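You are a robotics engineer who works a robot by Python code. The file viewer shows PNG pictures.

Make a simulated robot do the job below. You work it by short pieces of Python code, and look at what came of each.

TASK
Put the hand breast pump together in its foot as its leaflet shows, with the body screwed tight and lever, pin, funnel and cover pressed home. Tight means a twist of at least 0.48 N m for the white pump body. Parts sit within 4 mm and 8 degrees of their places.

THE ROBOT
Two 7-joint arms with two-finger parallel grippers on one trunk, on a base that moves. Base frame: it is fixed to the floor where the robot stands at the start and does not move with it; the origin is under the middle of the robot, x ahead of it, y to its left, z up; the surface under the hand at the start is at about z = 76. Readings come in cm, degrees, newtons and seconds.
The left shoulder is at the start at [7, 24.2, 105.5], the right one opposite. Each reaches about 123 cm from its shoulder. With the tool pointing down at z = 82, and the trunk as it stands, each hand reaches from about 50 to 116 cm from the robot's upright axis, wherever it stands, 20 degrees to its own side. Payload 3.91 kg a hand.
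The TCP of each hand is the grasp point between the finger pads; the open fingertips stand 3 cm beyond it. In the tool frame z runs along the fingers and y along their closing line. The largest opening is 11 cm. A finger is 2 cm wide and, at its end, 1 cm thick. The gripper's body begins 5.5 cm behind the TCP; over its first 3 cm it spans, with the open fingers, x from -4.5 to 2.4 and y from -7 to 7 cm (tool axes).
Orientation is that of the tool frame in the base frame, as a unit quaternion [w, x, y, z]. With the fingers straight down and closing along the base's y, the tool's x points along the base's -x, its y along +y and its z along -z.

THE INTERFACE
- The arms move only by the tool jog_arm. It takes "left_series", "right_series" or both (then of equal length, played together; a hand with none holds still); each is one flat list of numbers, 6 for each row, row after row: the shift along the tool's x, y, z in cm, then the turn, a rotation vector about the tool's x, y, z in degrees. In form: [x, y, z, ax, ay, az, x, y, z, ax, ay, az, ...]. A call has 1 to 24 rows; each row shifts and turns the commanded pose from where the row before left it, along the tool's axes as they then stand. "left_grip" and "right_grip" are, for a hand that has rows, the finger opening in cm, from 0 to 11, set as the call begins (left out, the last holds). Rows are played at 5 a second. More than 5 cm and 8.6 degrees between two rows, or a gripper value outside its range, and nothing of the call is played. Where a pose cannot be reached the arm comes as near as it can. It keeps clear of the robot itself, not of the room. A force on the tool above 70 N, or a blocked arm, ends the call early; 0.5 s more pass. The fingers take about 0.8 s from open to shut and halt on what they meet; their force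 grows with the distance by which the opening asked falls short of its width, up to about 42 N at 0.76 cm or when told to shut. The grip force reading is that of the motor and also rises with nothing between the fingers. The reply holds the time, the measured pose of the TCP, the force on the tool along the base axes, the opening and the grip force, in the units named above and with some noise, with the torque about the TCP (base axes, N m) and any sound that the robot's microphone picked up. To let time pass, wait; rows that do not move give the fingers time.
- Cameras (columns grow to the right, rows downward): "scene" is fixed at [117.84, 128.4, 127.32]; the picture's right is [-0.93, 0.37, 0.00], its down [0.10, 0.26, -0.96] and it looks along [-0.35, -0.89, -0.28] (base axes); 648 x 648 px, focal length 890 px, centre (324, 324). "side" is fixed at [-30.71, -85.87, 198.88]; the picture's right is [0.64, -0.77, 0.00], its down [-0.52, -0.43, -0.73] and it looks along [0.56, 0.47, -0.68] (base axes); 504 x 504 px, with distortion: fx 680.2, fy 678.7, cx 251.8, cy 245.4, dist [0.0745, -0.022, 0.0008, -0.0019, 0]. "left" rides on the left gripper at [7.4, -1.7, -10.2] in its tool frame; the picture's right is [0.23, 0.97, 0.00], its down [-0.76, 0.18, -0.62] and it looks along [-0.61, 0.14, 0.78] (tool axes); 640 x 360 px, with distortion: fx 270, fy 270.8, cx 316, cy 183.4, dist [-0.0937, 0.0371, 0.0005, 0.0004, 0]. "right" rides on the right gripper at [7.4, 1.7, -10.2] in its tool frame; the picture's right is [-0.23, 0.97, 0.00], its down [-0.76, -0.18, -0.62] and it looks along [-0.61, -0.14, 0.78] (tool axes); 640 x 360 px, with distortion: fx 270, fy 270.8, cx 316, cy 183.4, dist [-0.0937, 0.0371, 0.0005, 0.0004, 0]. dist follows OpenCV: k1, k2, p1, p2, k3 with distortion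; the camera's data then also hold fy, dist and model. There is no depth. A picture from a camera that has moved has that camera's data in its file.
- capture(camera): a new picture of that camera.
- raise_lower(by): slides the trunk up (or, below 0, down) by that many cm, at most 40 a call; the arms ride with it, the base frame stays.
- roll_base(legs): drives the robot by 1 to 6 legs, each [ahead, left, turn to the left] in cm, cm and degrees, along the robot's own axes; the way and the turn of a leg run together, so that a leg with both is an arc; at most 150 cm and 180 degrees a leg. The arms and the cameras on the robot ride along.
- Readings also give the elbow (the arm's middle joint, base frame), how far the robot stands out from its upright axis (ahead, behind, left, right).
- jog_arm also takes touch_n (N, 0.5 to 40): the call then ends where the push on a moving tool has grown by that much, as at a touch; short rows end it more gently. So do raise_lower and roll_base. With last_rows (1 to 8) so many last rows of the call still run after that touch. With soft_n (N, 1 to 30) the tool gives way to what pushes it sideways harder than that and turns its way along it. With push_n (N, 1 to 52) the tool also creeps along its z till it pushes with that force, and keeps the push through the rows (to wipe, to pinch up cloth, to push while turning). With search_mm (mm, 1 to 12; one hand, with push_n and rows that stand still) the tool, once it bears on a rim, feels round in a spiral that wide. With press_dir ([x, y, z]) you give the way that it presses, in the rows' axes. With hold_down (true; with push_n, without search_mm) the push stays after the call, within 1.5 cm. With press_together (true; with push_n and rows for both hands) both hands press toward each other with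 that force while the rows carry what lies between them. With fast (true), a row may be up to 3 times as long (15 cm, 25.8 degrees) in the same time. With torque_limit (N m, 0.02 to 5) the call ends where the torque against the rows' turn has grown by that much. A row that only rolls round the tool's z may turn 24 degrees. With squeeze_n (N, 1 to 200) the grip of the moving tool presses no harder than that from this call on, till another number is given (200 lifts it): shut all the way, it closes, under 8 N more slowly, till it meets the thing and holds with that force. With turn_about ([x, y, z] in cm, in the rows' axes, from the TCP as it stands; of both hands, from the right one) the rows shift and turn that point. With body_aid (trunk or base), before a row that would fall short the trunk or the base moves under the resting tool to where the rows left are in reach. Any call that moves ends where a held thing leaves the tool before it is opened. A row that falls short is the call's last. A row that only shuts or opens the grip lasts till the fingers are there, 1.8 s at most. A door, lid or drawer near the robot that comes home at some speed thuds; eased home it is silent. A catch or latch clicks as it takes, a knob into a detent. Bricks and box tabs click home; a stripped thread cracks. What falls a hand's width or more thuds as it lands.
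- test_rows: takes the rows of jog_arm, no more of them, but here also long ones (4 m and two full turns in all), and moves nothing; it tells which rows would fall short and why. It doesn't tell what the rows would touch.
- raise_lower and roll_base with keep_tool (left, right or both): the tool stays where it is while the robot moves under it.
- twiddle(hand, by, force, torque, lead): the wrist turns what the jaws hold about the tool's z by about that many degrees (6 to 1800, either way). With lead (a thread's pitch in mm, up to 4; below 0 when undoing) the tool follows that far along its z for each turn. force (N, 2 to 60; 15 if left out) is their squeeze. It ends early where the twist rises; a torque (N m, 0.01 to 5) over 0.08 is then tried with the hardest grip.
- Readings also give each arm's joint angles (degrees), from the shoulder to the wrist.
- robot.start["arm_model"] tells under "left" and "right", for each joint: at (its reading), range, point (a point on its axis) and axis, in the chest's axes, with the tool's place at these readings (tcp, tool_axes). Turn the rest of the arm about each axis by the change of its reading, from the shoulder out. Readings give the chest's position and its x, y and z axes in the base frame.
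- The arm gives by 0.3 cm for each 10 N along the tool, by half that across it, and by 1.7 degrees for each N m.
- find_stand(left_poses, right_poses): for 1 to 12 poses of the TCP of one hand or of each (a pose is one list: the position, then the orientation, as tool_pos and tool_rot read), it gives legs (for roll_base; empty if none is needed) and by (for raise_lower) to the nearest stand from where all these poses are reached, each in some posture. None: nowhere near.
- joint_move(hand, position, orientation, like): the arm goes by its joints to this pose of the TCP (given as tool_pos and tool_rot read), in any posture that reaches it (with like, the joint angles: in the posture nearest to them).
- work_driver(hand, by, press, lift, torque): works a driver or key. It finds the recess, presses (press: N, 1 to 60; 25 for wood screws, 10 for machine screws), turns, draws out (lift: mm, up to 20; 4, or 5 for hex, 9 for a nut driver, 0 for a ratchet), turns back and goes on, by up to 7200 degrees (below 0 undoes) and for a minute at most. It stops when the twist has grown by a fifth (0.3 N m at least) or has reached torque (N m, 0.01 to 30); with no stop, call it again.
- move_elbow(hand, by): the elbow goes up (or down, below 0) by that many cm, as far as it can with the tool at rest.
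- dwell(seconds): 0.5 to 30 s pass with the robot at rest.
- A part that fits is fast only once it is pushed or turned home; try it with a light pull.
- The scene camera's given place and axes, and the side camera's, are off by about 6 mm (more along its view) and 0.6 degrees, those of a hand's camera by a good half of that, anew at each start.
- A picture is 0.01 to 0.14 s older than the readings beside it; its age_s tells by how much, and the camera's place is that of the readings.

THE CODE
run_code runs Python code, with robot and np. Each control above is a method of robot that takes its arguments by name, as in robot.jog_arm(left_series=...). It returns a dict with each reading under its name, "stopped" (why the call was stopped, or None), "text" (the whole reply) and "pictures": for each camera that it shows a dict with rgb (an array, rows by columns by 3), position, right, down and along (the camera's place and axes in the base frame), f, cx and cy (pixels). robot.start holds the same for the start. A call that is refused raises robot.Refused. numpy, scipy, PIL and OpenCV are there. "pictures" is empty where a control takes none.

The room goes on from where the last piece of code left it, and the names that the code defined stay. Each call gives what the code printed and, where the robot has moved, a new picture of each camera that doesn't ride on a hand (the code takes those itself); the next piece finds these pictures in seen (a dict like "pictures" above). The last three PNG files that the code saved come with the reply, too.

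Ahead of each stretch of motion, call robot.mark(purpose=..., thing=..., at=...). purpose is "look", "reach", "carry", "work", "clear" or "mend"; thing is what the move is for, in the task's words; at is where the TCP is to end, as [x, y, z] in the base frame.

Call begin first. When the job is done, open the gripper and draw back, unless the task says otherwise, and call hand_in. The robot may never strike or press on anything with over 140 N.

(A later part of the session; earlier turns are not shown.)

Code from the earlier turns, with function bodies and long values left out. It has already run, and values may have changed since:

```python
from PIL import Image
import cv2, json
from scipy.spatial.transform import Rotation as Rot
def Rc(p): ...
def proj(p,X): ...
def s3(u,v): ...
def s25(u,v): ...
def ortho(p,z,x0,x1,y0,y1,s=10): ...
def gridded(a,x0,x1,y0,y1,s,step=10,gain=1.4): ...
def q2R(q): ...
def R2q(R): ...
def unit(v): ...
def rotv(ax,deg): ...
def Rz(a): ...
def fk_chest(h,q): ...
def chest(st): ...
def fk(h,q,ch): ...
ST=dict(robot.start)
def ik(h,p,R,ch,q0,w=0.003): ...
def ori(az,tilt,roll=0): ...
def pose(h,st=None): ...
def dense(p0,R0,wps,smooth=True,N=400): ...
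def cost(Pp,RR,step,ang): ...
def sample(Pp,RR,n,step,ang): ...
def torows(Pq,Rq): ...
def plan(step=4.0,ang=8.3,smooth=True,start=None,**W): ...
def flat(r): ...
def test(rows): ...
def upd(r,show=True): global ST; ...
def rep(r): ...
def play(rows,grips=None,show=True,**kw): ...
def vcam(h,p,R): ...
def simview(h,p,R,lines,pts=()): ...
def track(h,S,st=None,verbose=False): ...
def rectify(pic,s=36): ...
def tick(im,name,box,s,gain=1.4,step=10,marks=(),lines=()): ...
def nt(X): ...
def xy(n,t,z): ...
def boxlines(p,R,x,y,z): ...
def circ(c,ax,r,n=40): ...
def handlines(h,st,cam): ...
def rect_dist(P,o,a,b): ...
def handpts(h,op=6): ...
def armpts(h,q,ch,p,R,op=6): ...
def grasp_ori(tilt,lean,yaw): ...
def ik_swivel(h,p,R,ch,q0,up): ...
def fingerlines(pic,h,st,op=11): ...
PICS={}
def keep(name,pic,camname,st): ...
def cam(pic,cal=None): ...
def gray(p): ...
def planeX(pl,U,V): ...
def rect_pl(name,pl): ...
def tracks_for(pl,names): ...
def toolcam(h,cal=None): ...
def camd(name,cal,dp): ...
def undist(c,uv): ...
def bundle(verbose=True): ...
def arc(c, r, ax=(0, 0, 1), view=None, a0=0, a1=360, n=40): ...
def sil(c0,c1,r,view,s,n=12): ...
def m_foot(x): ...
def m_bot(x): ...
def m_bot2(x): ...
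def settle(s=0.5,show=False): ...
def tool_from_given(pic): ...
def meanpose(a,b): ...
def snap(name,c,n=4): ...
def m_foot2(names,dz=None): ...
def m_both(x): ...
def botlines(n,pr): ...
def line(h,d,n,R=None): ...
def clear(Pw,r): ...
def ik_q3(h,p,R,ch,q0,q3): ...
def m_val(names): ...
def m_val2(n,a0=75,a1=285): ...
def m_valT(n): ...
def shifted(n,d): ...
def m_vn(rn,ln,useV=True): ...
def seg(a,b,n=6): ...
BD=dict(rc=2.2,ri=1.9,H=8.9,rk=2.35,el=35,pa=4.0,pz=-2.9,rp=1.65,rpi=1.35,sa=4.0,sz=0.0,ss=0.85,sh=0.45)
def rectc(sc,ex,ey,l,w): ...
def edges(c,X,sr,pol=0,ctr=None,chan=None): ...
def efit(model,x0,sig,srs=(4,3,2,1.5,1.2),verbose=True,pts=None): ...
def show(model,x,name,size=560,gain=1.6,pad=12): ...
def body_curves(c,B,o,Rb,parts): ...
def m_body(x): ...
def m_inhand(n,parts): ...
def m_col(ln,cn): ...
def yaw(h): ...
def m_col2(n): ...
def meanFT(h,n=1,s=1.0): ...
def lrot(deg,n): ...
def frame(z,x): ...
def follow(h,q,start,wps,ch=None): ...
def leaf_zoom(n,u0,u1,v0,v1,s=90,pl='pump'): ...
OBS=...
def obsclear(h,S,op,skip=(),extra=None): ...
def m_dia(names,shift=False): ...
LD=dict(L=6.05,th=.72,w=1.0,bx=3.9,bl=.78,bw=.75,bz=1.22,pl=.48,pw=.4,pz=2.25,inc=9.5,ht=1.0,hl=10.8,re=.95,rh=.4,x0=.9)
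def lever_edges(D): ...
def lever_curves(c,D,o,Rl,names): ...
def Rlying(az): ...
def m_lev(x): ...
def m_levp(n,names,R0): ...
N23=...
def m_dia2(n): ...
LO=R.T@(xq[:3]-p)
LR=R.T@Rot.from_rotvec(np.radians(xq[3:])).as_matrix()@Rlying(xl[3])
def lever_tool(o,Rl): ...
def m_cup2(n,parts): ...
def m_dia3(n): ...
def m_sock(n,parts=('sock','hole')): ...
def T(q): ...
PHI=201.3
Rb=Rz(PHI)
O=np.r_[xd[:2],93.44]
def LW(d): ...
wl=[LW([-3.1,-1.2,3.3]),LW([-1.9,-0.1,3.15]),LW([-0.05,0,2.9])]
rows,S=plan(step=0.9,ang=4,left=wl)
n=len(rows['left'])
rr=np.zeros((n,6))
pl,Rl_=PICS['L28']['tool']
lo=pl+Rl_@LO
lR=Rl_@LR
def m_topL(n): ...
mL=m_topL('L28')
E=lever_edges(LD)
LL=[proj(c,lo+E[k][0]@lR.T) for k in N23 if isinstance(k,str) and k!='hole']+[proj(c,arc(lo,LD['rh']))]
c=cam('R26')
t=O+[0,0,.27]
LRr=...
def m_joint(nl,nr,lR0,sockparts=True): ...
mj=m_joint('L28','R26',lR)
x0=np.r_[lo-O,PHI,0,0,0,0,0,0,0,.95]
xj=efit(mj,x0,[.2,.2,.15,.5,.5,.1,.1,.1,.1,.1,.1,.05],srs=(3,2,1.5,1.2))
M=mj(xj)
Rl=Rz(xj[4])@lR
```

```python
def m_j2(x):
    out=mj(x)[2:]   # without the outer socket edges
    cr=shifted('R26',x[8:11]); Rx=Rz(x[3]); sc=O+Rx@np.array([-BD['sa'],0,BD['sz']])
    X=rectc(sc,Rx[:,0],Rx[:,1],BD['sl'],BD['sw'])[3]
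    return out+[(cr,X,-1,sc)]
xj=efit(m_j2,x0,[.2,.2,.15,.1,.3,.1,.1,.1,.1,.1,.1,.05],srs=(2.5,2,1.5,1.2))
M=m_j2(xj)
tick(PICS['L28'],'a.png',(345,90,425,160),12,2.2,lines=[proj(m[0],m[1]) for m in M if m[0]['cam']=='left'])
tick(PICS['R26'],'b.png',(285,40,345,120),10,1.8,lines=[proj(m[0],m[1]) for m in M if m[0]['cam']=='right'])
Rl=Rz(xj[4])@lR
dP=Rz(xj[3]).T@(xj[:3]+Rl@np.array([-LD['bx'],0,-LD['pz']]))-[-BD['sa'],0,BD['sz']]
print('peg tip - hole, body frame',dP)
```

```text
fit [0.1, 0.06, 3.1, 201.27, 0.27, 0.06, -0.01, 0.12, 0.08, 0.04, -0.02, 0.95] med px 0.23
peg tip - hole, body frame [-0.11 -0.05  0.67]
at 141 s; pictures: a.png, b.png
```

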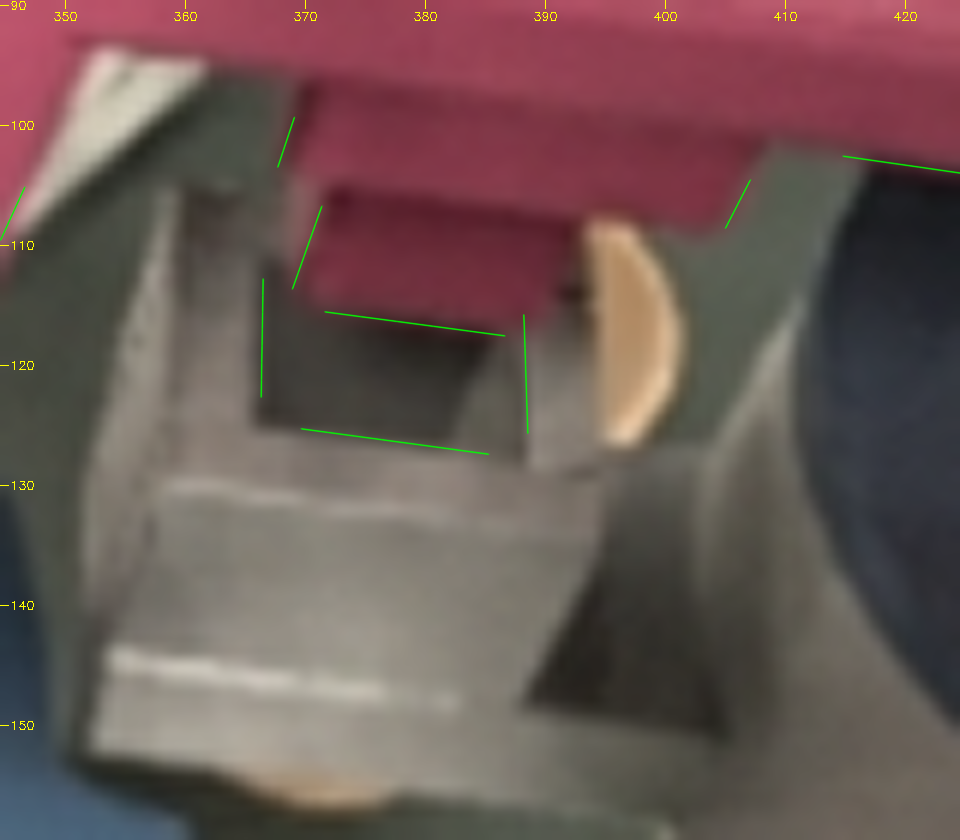

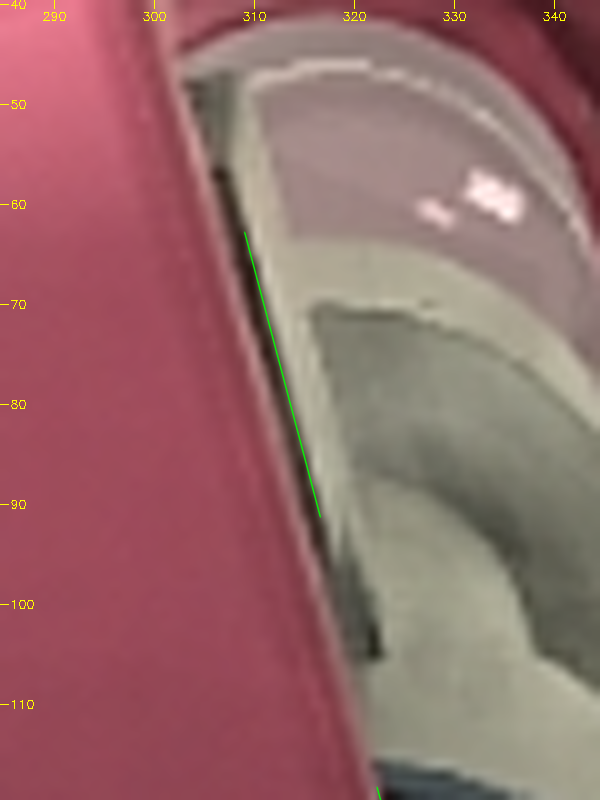

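```python
p,R=pose('left'); z0L=p[2]; print(p)
robot.mark(purpose='carry',thing='lever',at=[p[0]-.07,p[1]-.05,p[2]-1.6])
rows=[np.r_[R.T@(Rb@np.array([.08,.02,-.25])),0,0,0]]+[np.r_[R.T@np.array([0,0,-.25]),0,0,0]]*6
r=upd(robot.jog_arm(left_series=flat(rows),touch_n=4.0))
print(r['text'][-700:])
snap('R27','right'); snap('L29','left')
tick(PICS['R27'],'a.png',(220,0,400,230),4,1.5)
tick(PICS['L29'],'b.png',(330,40,520,180),6,1.8)
```

```text
[60.39 -7.74 92.13]
t 142.5 stopped: None
  left [60.3, -7.88, 90.4] [0.249, 0.677, -0.503, 0.476] F [-2.2, 0.5, 2.0] T [-0.12, 0.01, -0.05] open 0.87 41.9 q [2.9, 15.5, -32.7, 112.6, -131.4, 48.5, -44.8]
  right [55.12, -12.28, 94.58] [-0.002, 0.985, 0.172, 0.001] F [1.8, 0.9, 0.3] T [0.05, 0.09, -0.07] open 4.28 41.9 q [46.2, 44.1, -73.6, 123.6, -124.2, 93.2, 53.9]
   left joints allow a turn about the tool's z of: [190.0, -80.0] | heard: snap
2.9, 15.5, -32.7, 112.6, -131.4, 48.5, -44.8]
left_elbow: [12.8, 36.86, 88.47]
right_tool_pos: [55.12, -12.28, 94.58]
right_tool_rot: [-0.002, 0.985, 0.172, 0.001]
right_wrist_force: [1.8, 0.9, 0.3]
right_wrist_torque: [0.05, 0.09, -0.07]
right_opening: 4.28
right_gripper_force: 41.9
right_joint angles: [46.2, 44.1, -73.6, 123.6, -124.2, 93.2, 53.9]
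right_elbow: [37.52, -59.25, 113.01]
left joints allow a turn about the tool's z of: [190.0, -80.0]
trunk travel left (down, up): [-85.3, 8.7]
robot x, y, heading: [-0.01, 0.27, -0.3]
stands out: [65.1, 27.0, 45.4, 68.3]
chest position: [0.82, -0.21, 140.83]
chest axes: [[1.0, 0.0, -0.0063], [0.0, 1.0, 0.0014], [0.0063, -0.0014, 1.0]]
heard: snap
at 143 s; pictures: scene, side, a.png, b.png
```

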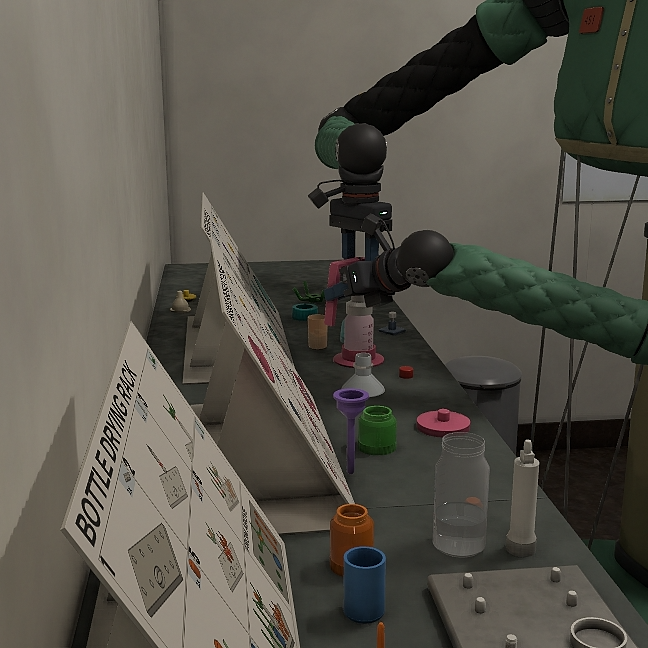

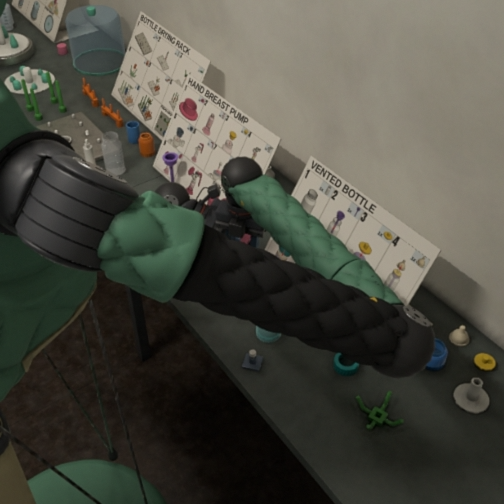

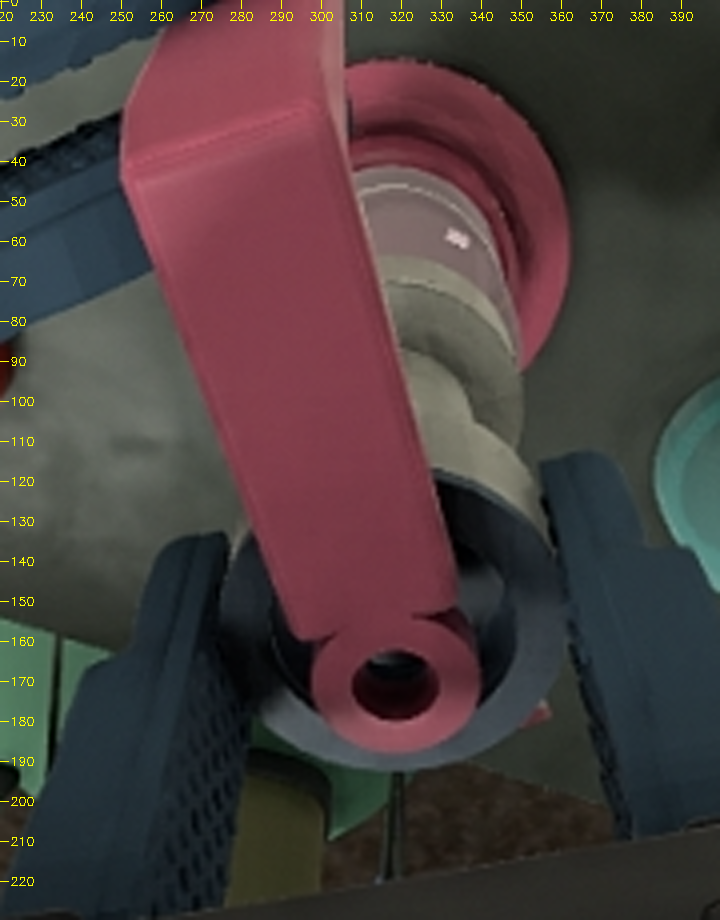

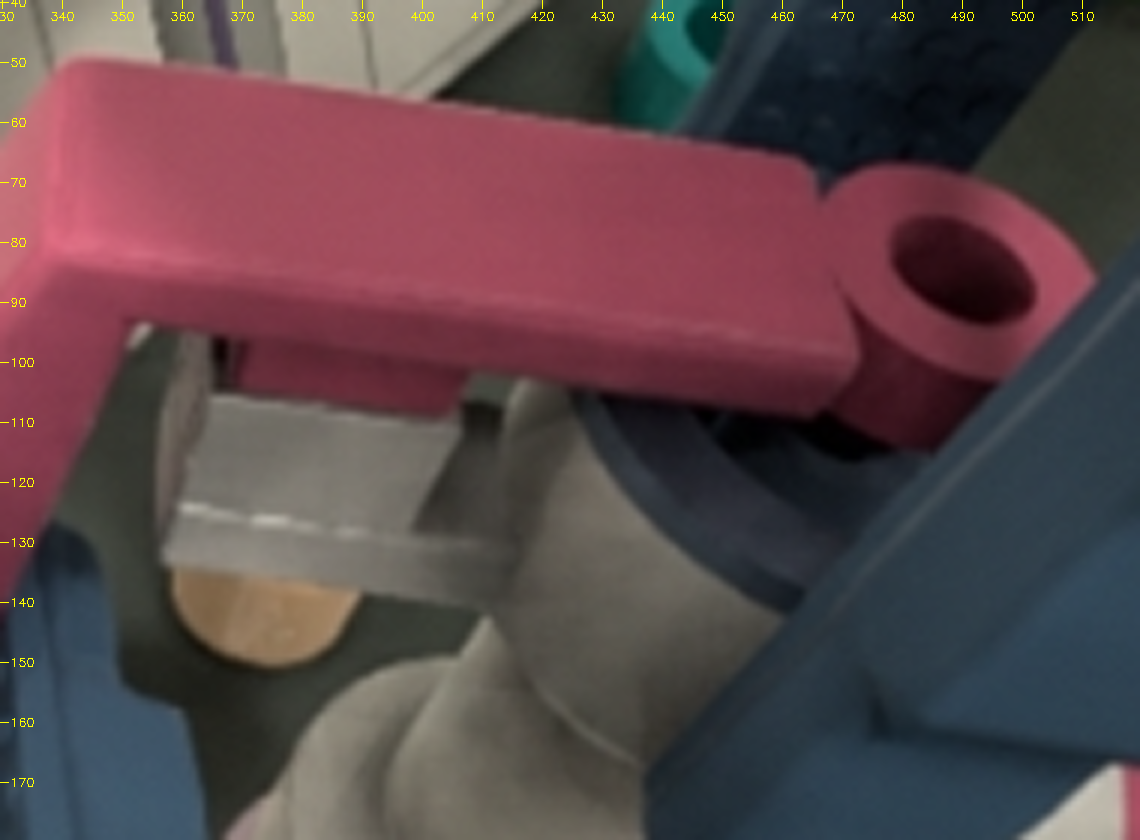

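```python
P0=np.array([41.8,-26,79.3]); ims=[]
for n in sorted(PICS):
    c=cam(n)
    d=(P0-c['position'])@c['along']
    if d<=0: continue
    uv=proj(c,P0)[0]; H,W=c['rgb'].shape[:2]
    if 12<uv[0]<W-12 and 12<uv[1]<H-12:
        dist=np.linalg.norm(P0-c['position']); 
        if n[0] in 'LR': print(n,np.round(uv),round(dist,1),np.round(c['position'],1))
def crop(n,P,half_cm=3.2,size=380,gain=1.5,lines=()):
    c=cam(n); uv=proj(c,P)[0]; d=(np.array(P)-c['position'])@c['along']; h=max(int(round(half_cm*c['f']/d)),8)
    H,W=c['rgb'].shape[:2]; u,v=int(uv[0]),int(uv[1]); box=(max(u-h,0),max(v-h,0),min(u+h,W),min(v+h,H))
    a=tick(PICS[n],None,box,size/(2*h),gain,step=10,lines=[proj(c,l) for l in lines]); o=np.zeros((size+4,size+4,3),np.uint8); o[:a.shape[0],:a.shape[1]]=a[:size+4,:size+4]
    cv2.putText(o,n,(size-60,size-10),0,0.6,(255,255,255),1); return o
Image.fromarray(np.hstack([crop(n,P0) for n in ('L26','C0','S0')])).save('a.png')
print(OBS)
```

```text
L10 [565. 225.] 26.3 [49.1 -3.5 90.8]
L11 [565. 225.] 26.3 [49.1 -3.5 90.7]
L12 [565. 225.] 26.4 [49.2 -3.4 90.8]
L13 [565. 225.] 26.5 [49.2 -3.3 90.7]
L14 [565. 226.] 26.3 [49.2 -3.6 90.8]
L15 [565. 226.] 26.3 [49.2 -3.5 90.8]
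L16 [563. 224.] 26.4 [49.2 -3.4 90.8]
L17 [562. 222.] 26.4 [49.3 -3.4 90.8]
L18 [601. 284.] 24.7 [47.4 -4.9 90.7]
L19 [603. 285.] 24.6 [47.5 -4.9 90.7]
L2 [535. 117.] 54.4 [42.7 26.3 94.2]
L20 [596. 278.] 24.7 [47.5 -4.9 90.8]
L21 [593. 274.] 24.8 [47.7 -4.8 90.8]
L25 [537. 146.] 42.4 [ 60.1   3.2 103.9]
L26 [536. 146.] 42.4 [ 60.1   3.2 104. ]
L27 [536. 146.] 42.4 [ 60.1   3.2 104. ]
L28 [526. 172.] 38.0 [ 58.1  -1.6 103.4]
L29 [537. 166.] 36.8 [ 58.1  -1.7 101.6]
L3 [583. 121.] 47.2 [47.4 19.6 90.3]
L3b [583. 121.] 47.2 [47.4 19.6 90.3]
L4 [581. 123.] 47.3 [47.4 19.7 90.3]
L5 [537. 245.] 27.6 [49.3 -3.5 93.5]
L6 [565. 225.] 26.4 [49.2 -3.4 90.8]
L7 [567. 225.] 26.4 [49.2 -3.4 90.8]
L8 [567. 225.] 26.4 [49.2 -3.4 90.8]
L9 [567. 225.] 26.4 [49.2 -3.4 90.8]
R11 [466. 129.] 27.8 [ 40.1 -43.4 100.9]
R12 [497. 157.] 24.1 [ 40.2 -43.3  96. ]
R13 [497. 155.] 24.3 [ 40.3 -43.5  96.1]
R17 [449. 171.] 35.6 [ 62.6 -12.9 105. ]
R18 [463. 157.] 35.0 [ 62.4 -14.  104.9]
R19 [472. 145.] 34.7 [ 62.2 -14.8 105. ]
R20 [54. 19.] 21.7 [ 45.2 -39.8  95.7]
R23 [404. 174.] 39.4 [ 62.5 -11.2 109.4]
R24 [406. 185.] 37.6 [ 62.5 -11.5 107.1]
R25 [411. 195.] 36.2 [ 62.6 -11.4 105. ]
R26 [412. 195.] 36.2 [ 62.5 -11.3 105.1]
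R27 [412. 195.] 36.2 [ 62.5 -11.3 105.1]
{'funnel': (60.4, 2.0, 3.7, 82.3), 'cover': (56.2, 20.5, 4, 78.7), 'red': (51.2, -1, 1.4, 77.7), 'green': (68.7, 23, 3.2, 82.3), 'purple': (76, 33.5, 2.4, 88), 'ocap': (66.5, 45.7, 1.4, 79.2), 'clearb': (70.5, 51.5, 3.3, 89.5), 'post': (65.5, 54, 2, 90.5), 'tan': (59.3, -22.3, 2.2, 82.5), 'teal': (50.8, -22.5, 3.2, 81.7), 'pin': (41.8, -26, 2.9, 80.2), 'ring': (54.5, -42.5, 3.1, 78.5), 'tree': (48, -54.5, 6.5, 80.5), 'pump': (55.2, -12.25, 5.0, 93.8)}
at 143 s; pictures: a.png
```

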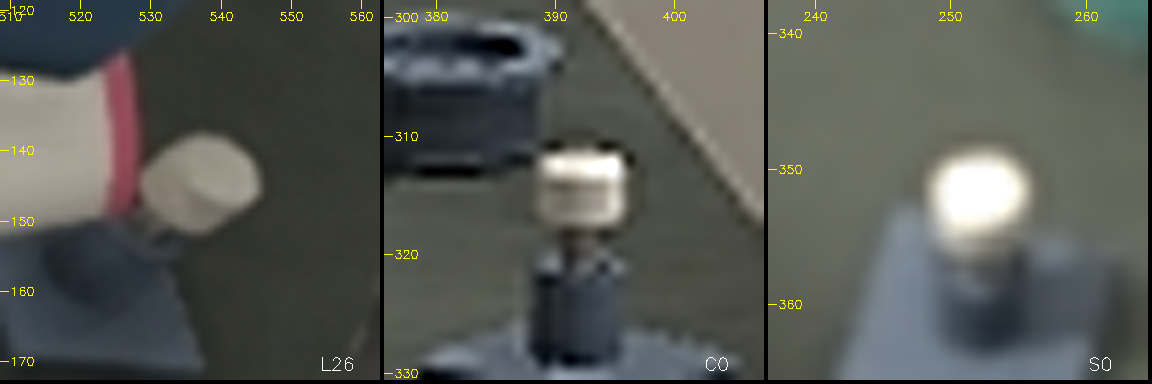

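```python
P1=np.array([41.8,-26,78.5])
Image.fromarray(np.vstack([np.hstack([crop(n,P1) for n in ('L10','L21','R12')]),np.hstack([crop(n,P1) for n in ('R11','R19','R20')])])).save('a.png')
```

```text
at 143 s; pictures: a.png
```

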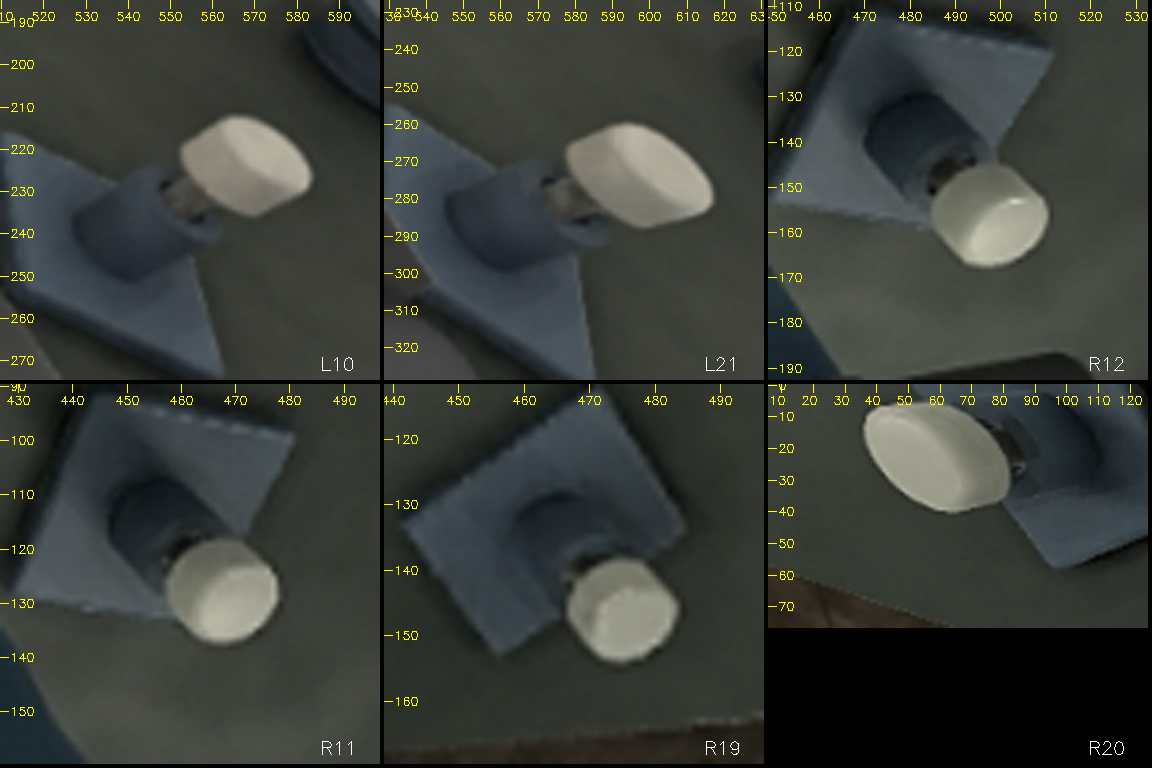

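```python
def head_curves(c,t,r,h,a=(0,0,1)):
    a=unit(a); v=c['position']; b=t-h*a; m=t-h/2*a
    return [(c,arc(t,r,a,v,100,260,16),1,m),(c,arc(b,r,a,v,-80,80,16),1,m),(c,sil(t-.1*a,b+.1*a,r,v,1,4),1,m),(c,sil(t-.1*a,b+.1*a,r,v,-1,4),1,m)]
NP=['L10','L21','R12','R11','R19','R20']
def m_pin(x):
    out=[]
    for i,n in enumerate(NP): out+=head_curves(shifted(n,x[5+3*i:8+3*i]),x[:3],x[3],x[4])
    return out
xp=efit(m_pin,np.r_[41.8,-26,79.7,.72,.85,np.zeros(18)],[.5,.5,.5,.1,.2]+[.08]*18,srs=(5,4,3,2,1.5,1.2))
def cr2(i,n):
    c=shifted(n,xp[5+3*i:8+3*i]); return crop(n,P1,2.5,lines=[m[1]-xp[5+3*i:8+3*i] for m in head_curves(c,xp[:3],xp[3],xp[4])])
A=[cr2(i,n) for i,n in enumerate(NP)]
Image.fromarray(np.vstack([np.hstack(A[:3]),np.hstack(A[3:])])).save('a.png')
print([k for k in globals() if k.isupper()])
```

```text
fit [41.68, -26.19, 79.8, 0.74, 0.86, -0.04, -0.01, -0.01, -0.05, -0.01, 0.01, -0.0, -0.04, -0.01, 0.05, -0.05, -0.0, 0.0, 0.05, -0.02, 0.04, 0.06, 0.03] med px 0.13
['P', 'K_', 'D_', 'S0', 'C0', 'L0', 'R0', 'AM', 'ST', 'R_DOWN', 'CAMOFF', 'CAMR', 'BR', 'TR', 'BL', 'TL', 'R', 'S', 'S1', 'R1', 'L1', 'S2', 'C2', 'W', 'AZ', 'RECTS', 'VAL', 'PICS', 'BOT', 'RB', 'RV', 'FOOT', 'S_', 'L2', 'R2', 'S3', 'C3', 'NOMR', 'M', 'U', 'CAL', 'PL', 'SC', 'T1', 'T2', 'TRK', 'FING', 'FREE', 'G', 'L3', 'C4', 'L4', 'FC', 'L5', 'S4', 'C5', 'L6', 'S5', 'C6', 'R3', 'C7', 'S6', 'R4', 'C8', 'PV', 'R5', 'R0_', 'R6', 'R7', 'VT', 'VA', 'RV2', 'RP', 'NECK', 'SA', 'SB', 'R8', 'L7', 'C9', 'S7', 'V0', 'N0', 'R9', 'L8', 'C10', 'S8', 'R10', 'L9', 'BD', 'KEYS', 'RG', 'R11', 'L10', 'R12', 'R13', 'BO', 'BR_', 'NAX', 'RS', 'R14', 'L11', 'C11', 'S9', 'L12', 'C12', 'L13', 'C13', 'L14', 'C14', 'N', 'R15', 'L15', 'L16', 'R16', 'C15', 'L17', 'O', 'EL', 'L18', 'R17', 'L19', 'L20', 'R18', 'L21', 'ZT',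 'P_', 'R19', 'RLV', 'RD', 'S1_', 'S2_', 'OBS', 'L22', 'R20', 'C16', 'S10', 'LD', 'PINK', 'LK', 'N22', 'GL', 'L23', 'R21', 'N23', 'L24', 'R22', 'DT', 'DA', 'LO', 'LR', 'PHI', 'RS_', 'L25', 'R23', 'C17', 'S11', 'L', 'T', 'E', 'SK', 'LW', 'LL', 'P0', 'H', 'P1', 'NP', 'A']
at 143 s; pictures: a.png
```

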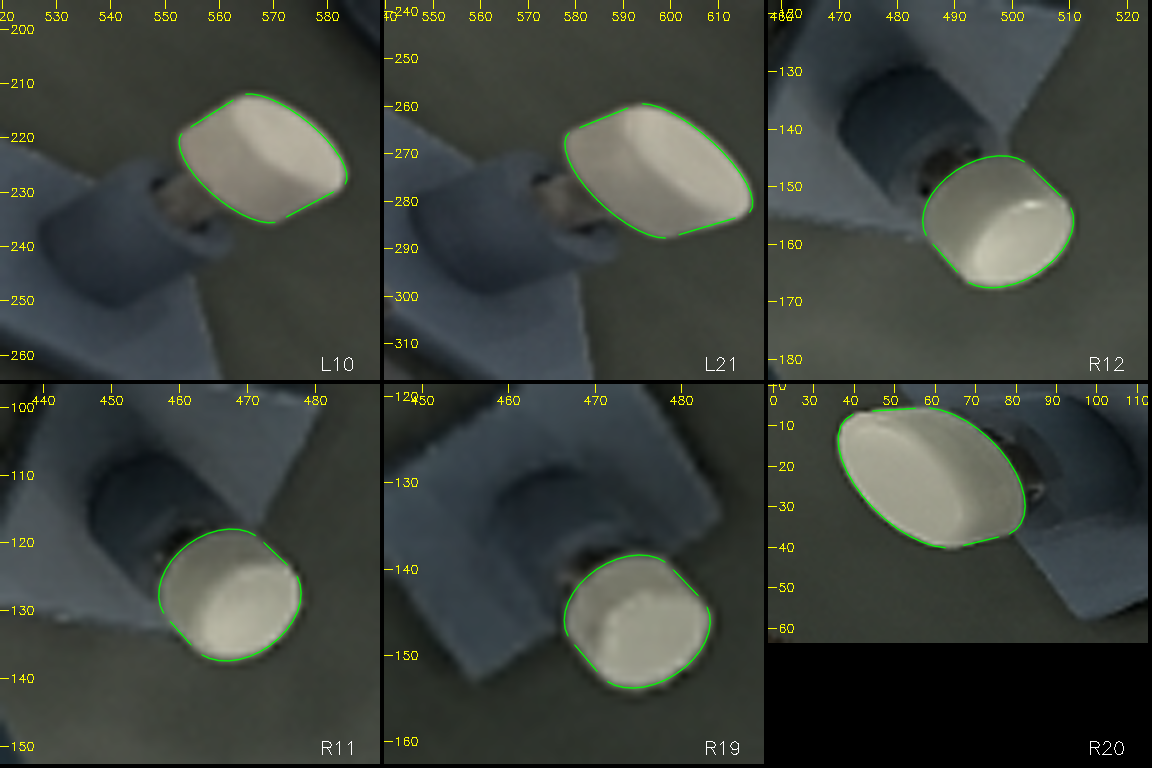

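```python
PINT=xp[:3].copy()
p,R=pose('right')
wr=[(p+[0,0,3.0],R),(np.array([53.3,-14.3,99.3]),ori(208,0)),(np.array([47,-21,95.5]),ori(245,0)),(np.array([42.4,-25.5,88.5]),ori(280,0)),(PINT+[0,0,4.6],ori(290,0))]
rows,S=plan(step=3.5,ang=8.3,right=wr)
print(len(rows['right']),test(rows))
print(np.round(np.array(S['right'][0]),1))
print(obsclear('right',S,5.4,('pin','pump')))
```

```text
12 12 rows: every row is in reach
[[ 55.1 -12.3  94.6]
 [ 54.7 -12.7  97.8]
 [ 53.  -14.6  99.1]
 [ 51.7 -16.   98.3]
 [ 50.3 -17.5  97.5]
 [ 48.9 -19.   96.7]
 [ 47.6 -20.4  95.8]
 [ 46.4 -21.6  94.5]
 [ 45.3 -22.6  92.9]
 [ 44.3 -23.7  91.3]
 [ 43.2 -24.7  89.7]
 [ 42.3 -25.6  87.7]
 [ 41.7 -26.2  84.4]]
{'teal': (3.0, 12)}
at 143 s; pictures: scene, side
```

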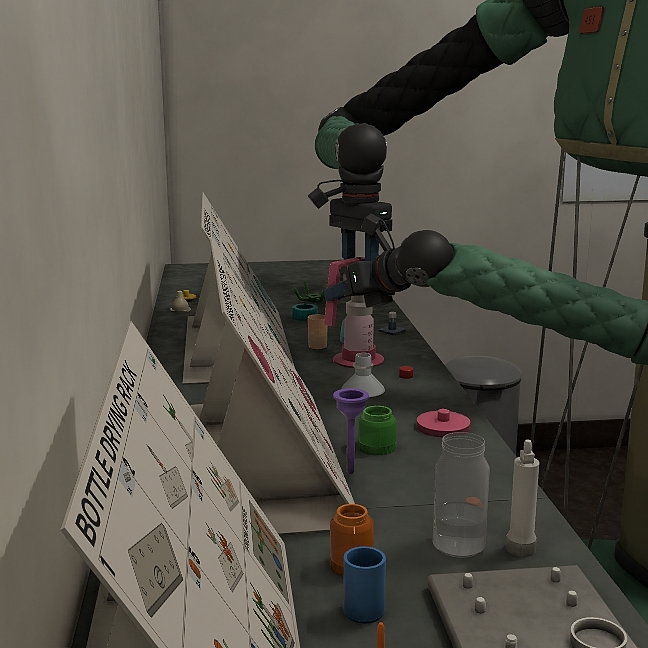

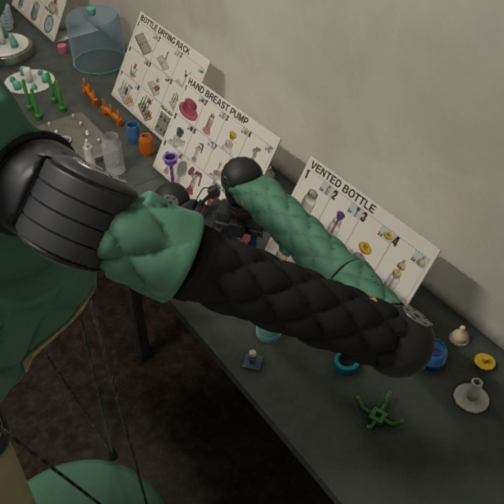

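```python
p,R=pose('right')
wr=[(np.array([54.2,-13.2,99.0]),ori(205,0)),(np.array([47,-21,95.5]),ori(245,0)),(np.array([42.4,-25.5,88.5]),ori(280,0)),(PINT+[0,0,4.6],ori(290,0))]
rows,S=plan(step=3.5,ang=8.4,start=dict(right=(p+[0,0,2.6],R)),right=wr)
rr=np.vstack([np.zeros(6),np.r_[R.T@np.array([0,0,2.6]),0,0,0],rows['right']])
t=test(dict(right=rr)); print(t); assert 'every row' in t
robot.mark(purpose='reach',thing='pin',at=[float(v) for v in PINT+[0,0,2.3]])
r=play(dict(right=rr),grips=dict(right=5.3))
snap('R28','right'); snap('L30','left')
tick(PICS['R28'],'a.png',(220,40,420,220),5,1.5)
tick(PICS['L30'],'b.png',(300,20,560,220),5,1.4)
```

```text
13 rows: every row is in reach
t 146.0 stopped: None
  left [60.53, -7.82, 90.44] [0.251, 0.677, -0.503, 0.475] F [0.3, -0.5, 3.0] T [-0.11, 0.09, 0.01] open 0.87 41.8 q [3.0, 15.6, -32.6, 112.5, -131.2, 48.6, -44.7]
  right [41.76, -26.03, 84.43] [0.0, 0.573, 0.82, 0.0] F [0.4, 0.3, -0.6] T [0.01, 0.01, -0.04] open 5.29 0.0 q [44.3, 62.7, -91.7, 130.6, -135.2, 73.6, -34.9]
   right joints allow a turn about the tool's z of: [260.0, -160.0]
at 146 s; pictures: scene, side, a.png, b.png
```

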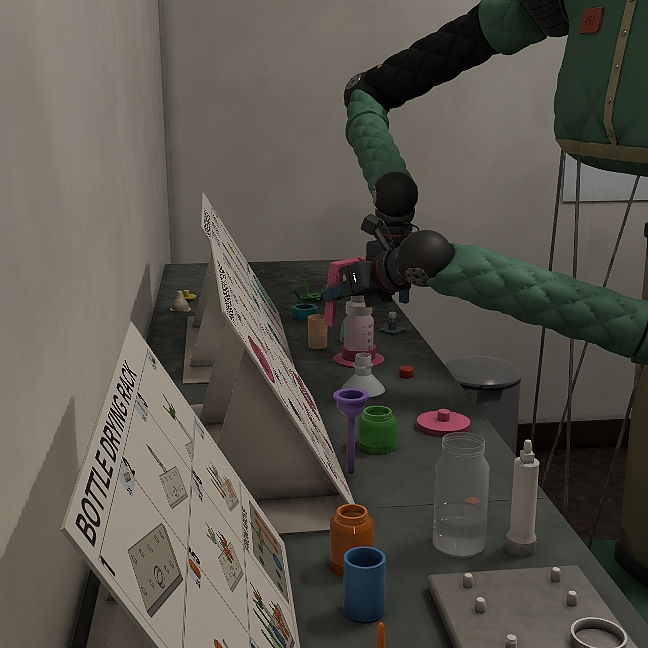

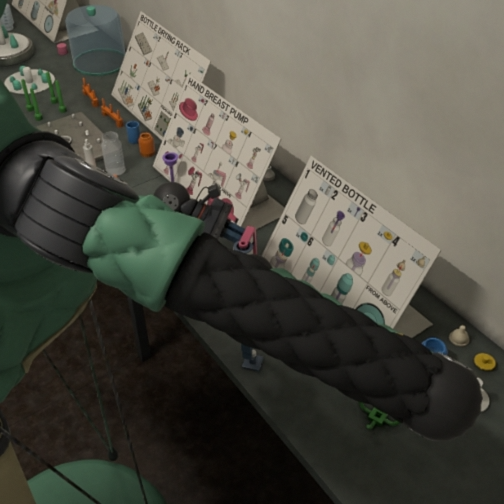

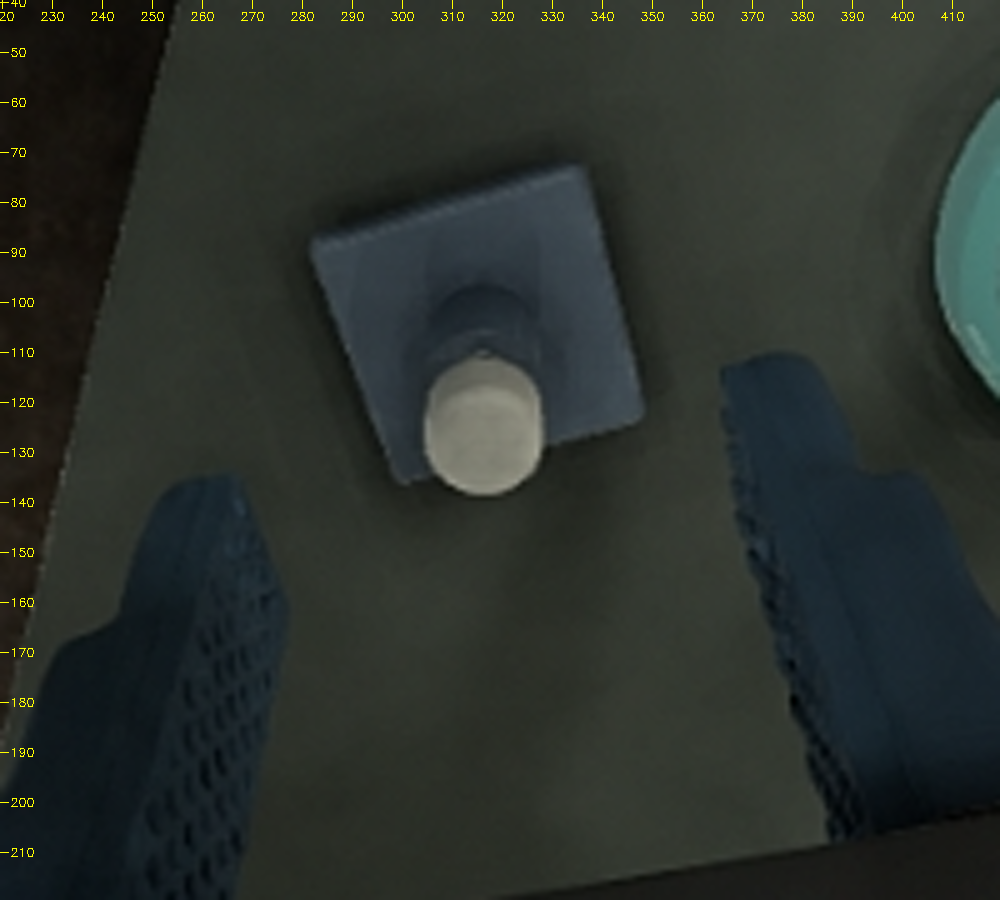

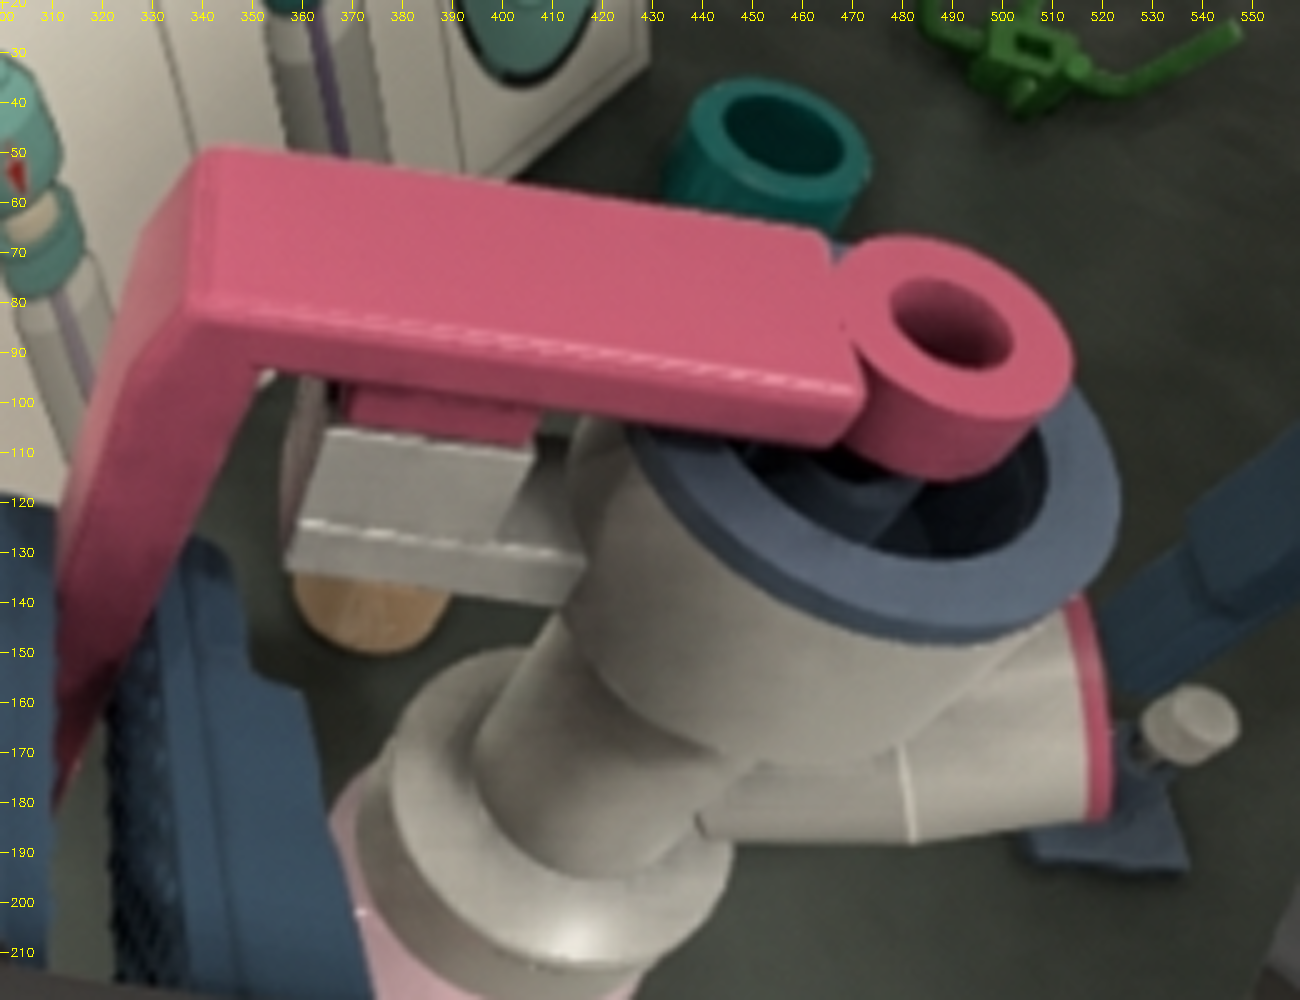

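```python
def m_head(n):
    def m(x): return head_curves(cam(n),x[:3],x[3],x[4])
    return m
mh=m_head('R28'); xh=efit(mh,np.r_[PINT,.74,.86],[.3,.3,.05,.01,.03])
p,R=PICS['R28']['tool']; hT=R.T@(xh[:3]-p); print('head top in tool',hT, p, PICS['R28']['tool_read'][0])
show(mh,xh,'a.png')
```

```text
fit [41.64, -26.23, 79.79, 0.74, 0.85] med px 0.1
head top in tool [-0.15 -0.13  4.61] [ 41.72 -26.04  84.4 ] [ 41.76 -26.03  84.43]
at 146 s; pictures: a.png
```

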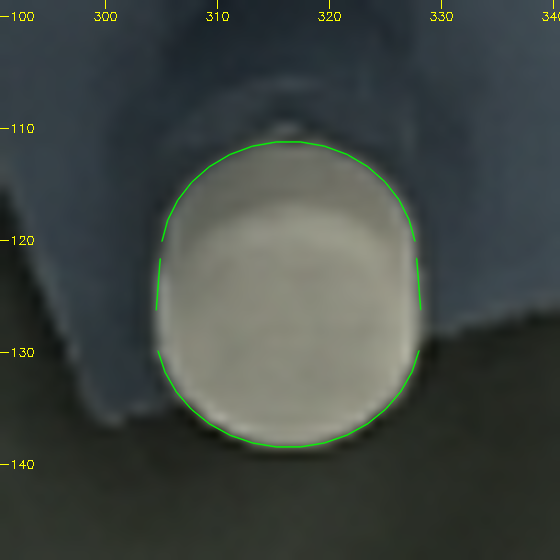

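```python
d=np.array([hT[0],hT[1]-0.03,hT[2]-2.28])
r=upd(robot.jog_arm(right_series=flat([np.r_[d*[.7,.7,.5],0,0,0],np.r_[d*[.3,.3,.5],0,0,0]]),right_grip=2.6),False)
snap('R29','right'); p,R=PICS['R29']['tool']
mh=m_head('R29'); xh=efit(mh,np.r_[xh[:3],.74,.85],[.3,.3,.05,.01,.03]); hT=R.T@(xh[:3]-p); print('head top in tool',hT,p)
if abs(hT[0])<.25 and abs(hT[1])<.15 and 2.1<hT[2]<2.45:
    r=upd(robot.jog_arm(right_series=flat([np.zeros(6)]),right_grip=0.0,squeeze_n=32))
    snap('R30','right'); tick(PICS['R30'],'a.png',(260,80,380,200),7,1.5)
else: show(mh,xh,'a.png')
```

```text
fit [41.7, -26.3, 79.8, 0.74, 0.85] med px 0.13
head top in tool [-0.05  0.01  2.5 ] [ 41.68 -26.26  82.3 ]
at 147 s; pictures: scene, side, a.png
```

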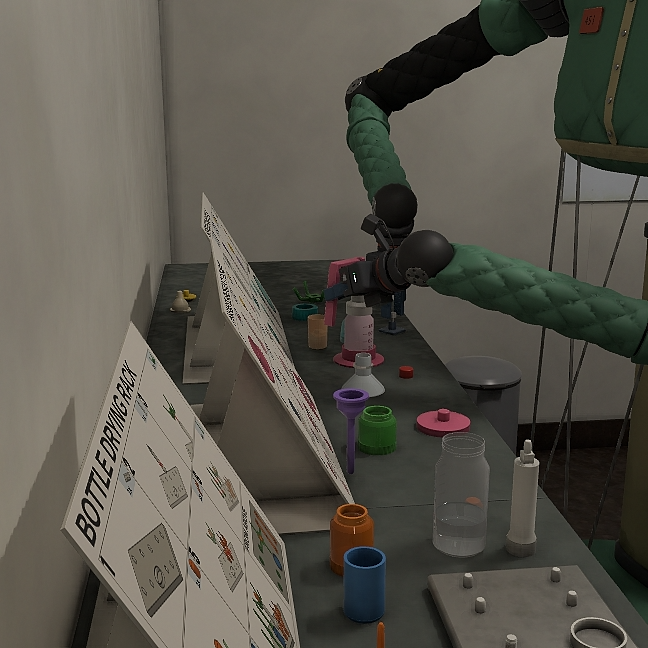

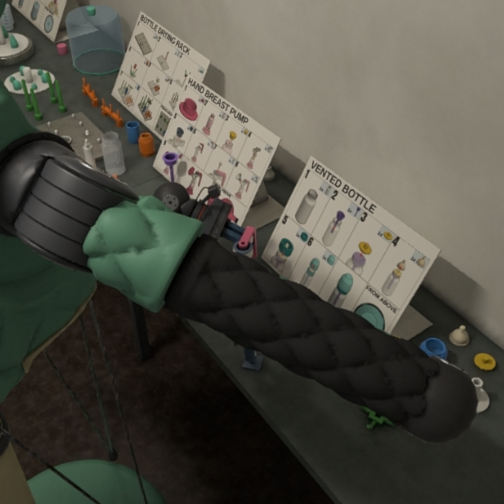

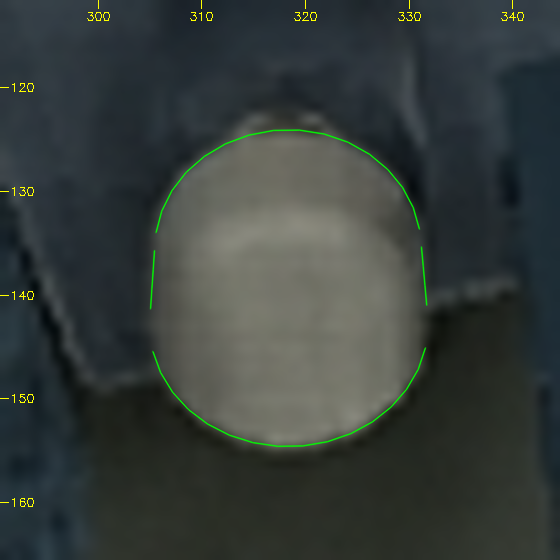

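```python
r=upd(robot.jog_arm(right_series=flat([np.r_[0,0,.1,0,0,0],np.zeros(6)]),right_grip=0.0,squeeze_n=32))
if ST['right_gripper_force']<25: settle(0.5,True)
snap('R30','right'); snap('L31','left'); tick(PICS['R30'],'a.png',(260,80,380,200),7,1.8)
tick(PICS['L31'],'b.png',(500,130,580,200),10,1.8)
```

```text
t 147.9 stopped: None
  left [60.51, -7.81, 90.44] [0.252, 0.676, -0.504, 0.475] F [0.3, -0.5, 2.4] T [-0.1, 0.08, 0.02] open 0.87 41.9 q [3.0, 15.6, -32.6, 112.5, -131.2, 48.6, -44.7]
  right [41.59, -26.33, 82.08] [0.001, 0.574, 0.819, 0.0] F [0.4, 0.3, 0.0] T [0.05, 0.0, 0.0] open 1.36 30.0 q [42.7, 62.1, -92.2, 128.4, -136.9, 71.6, -35.2]
   right joints allow a turn about the tool's z of: [260.0, -160.0]
at 148 s; pictures: scene, side, a.png, b.png
```

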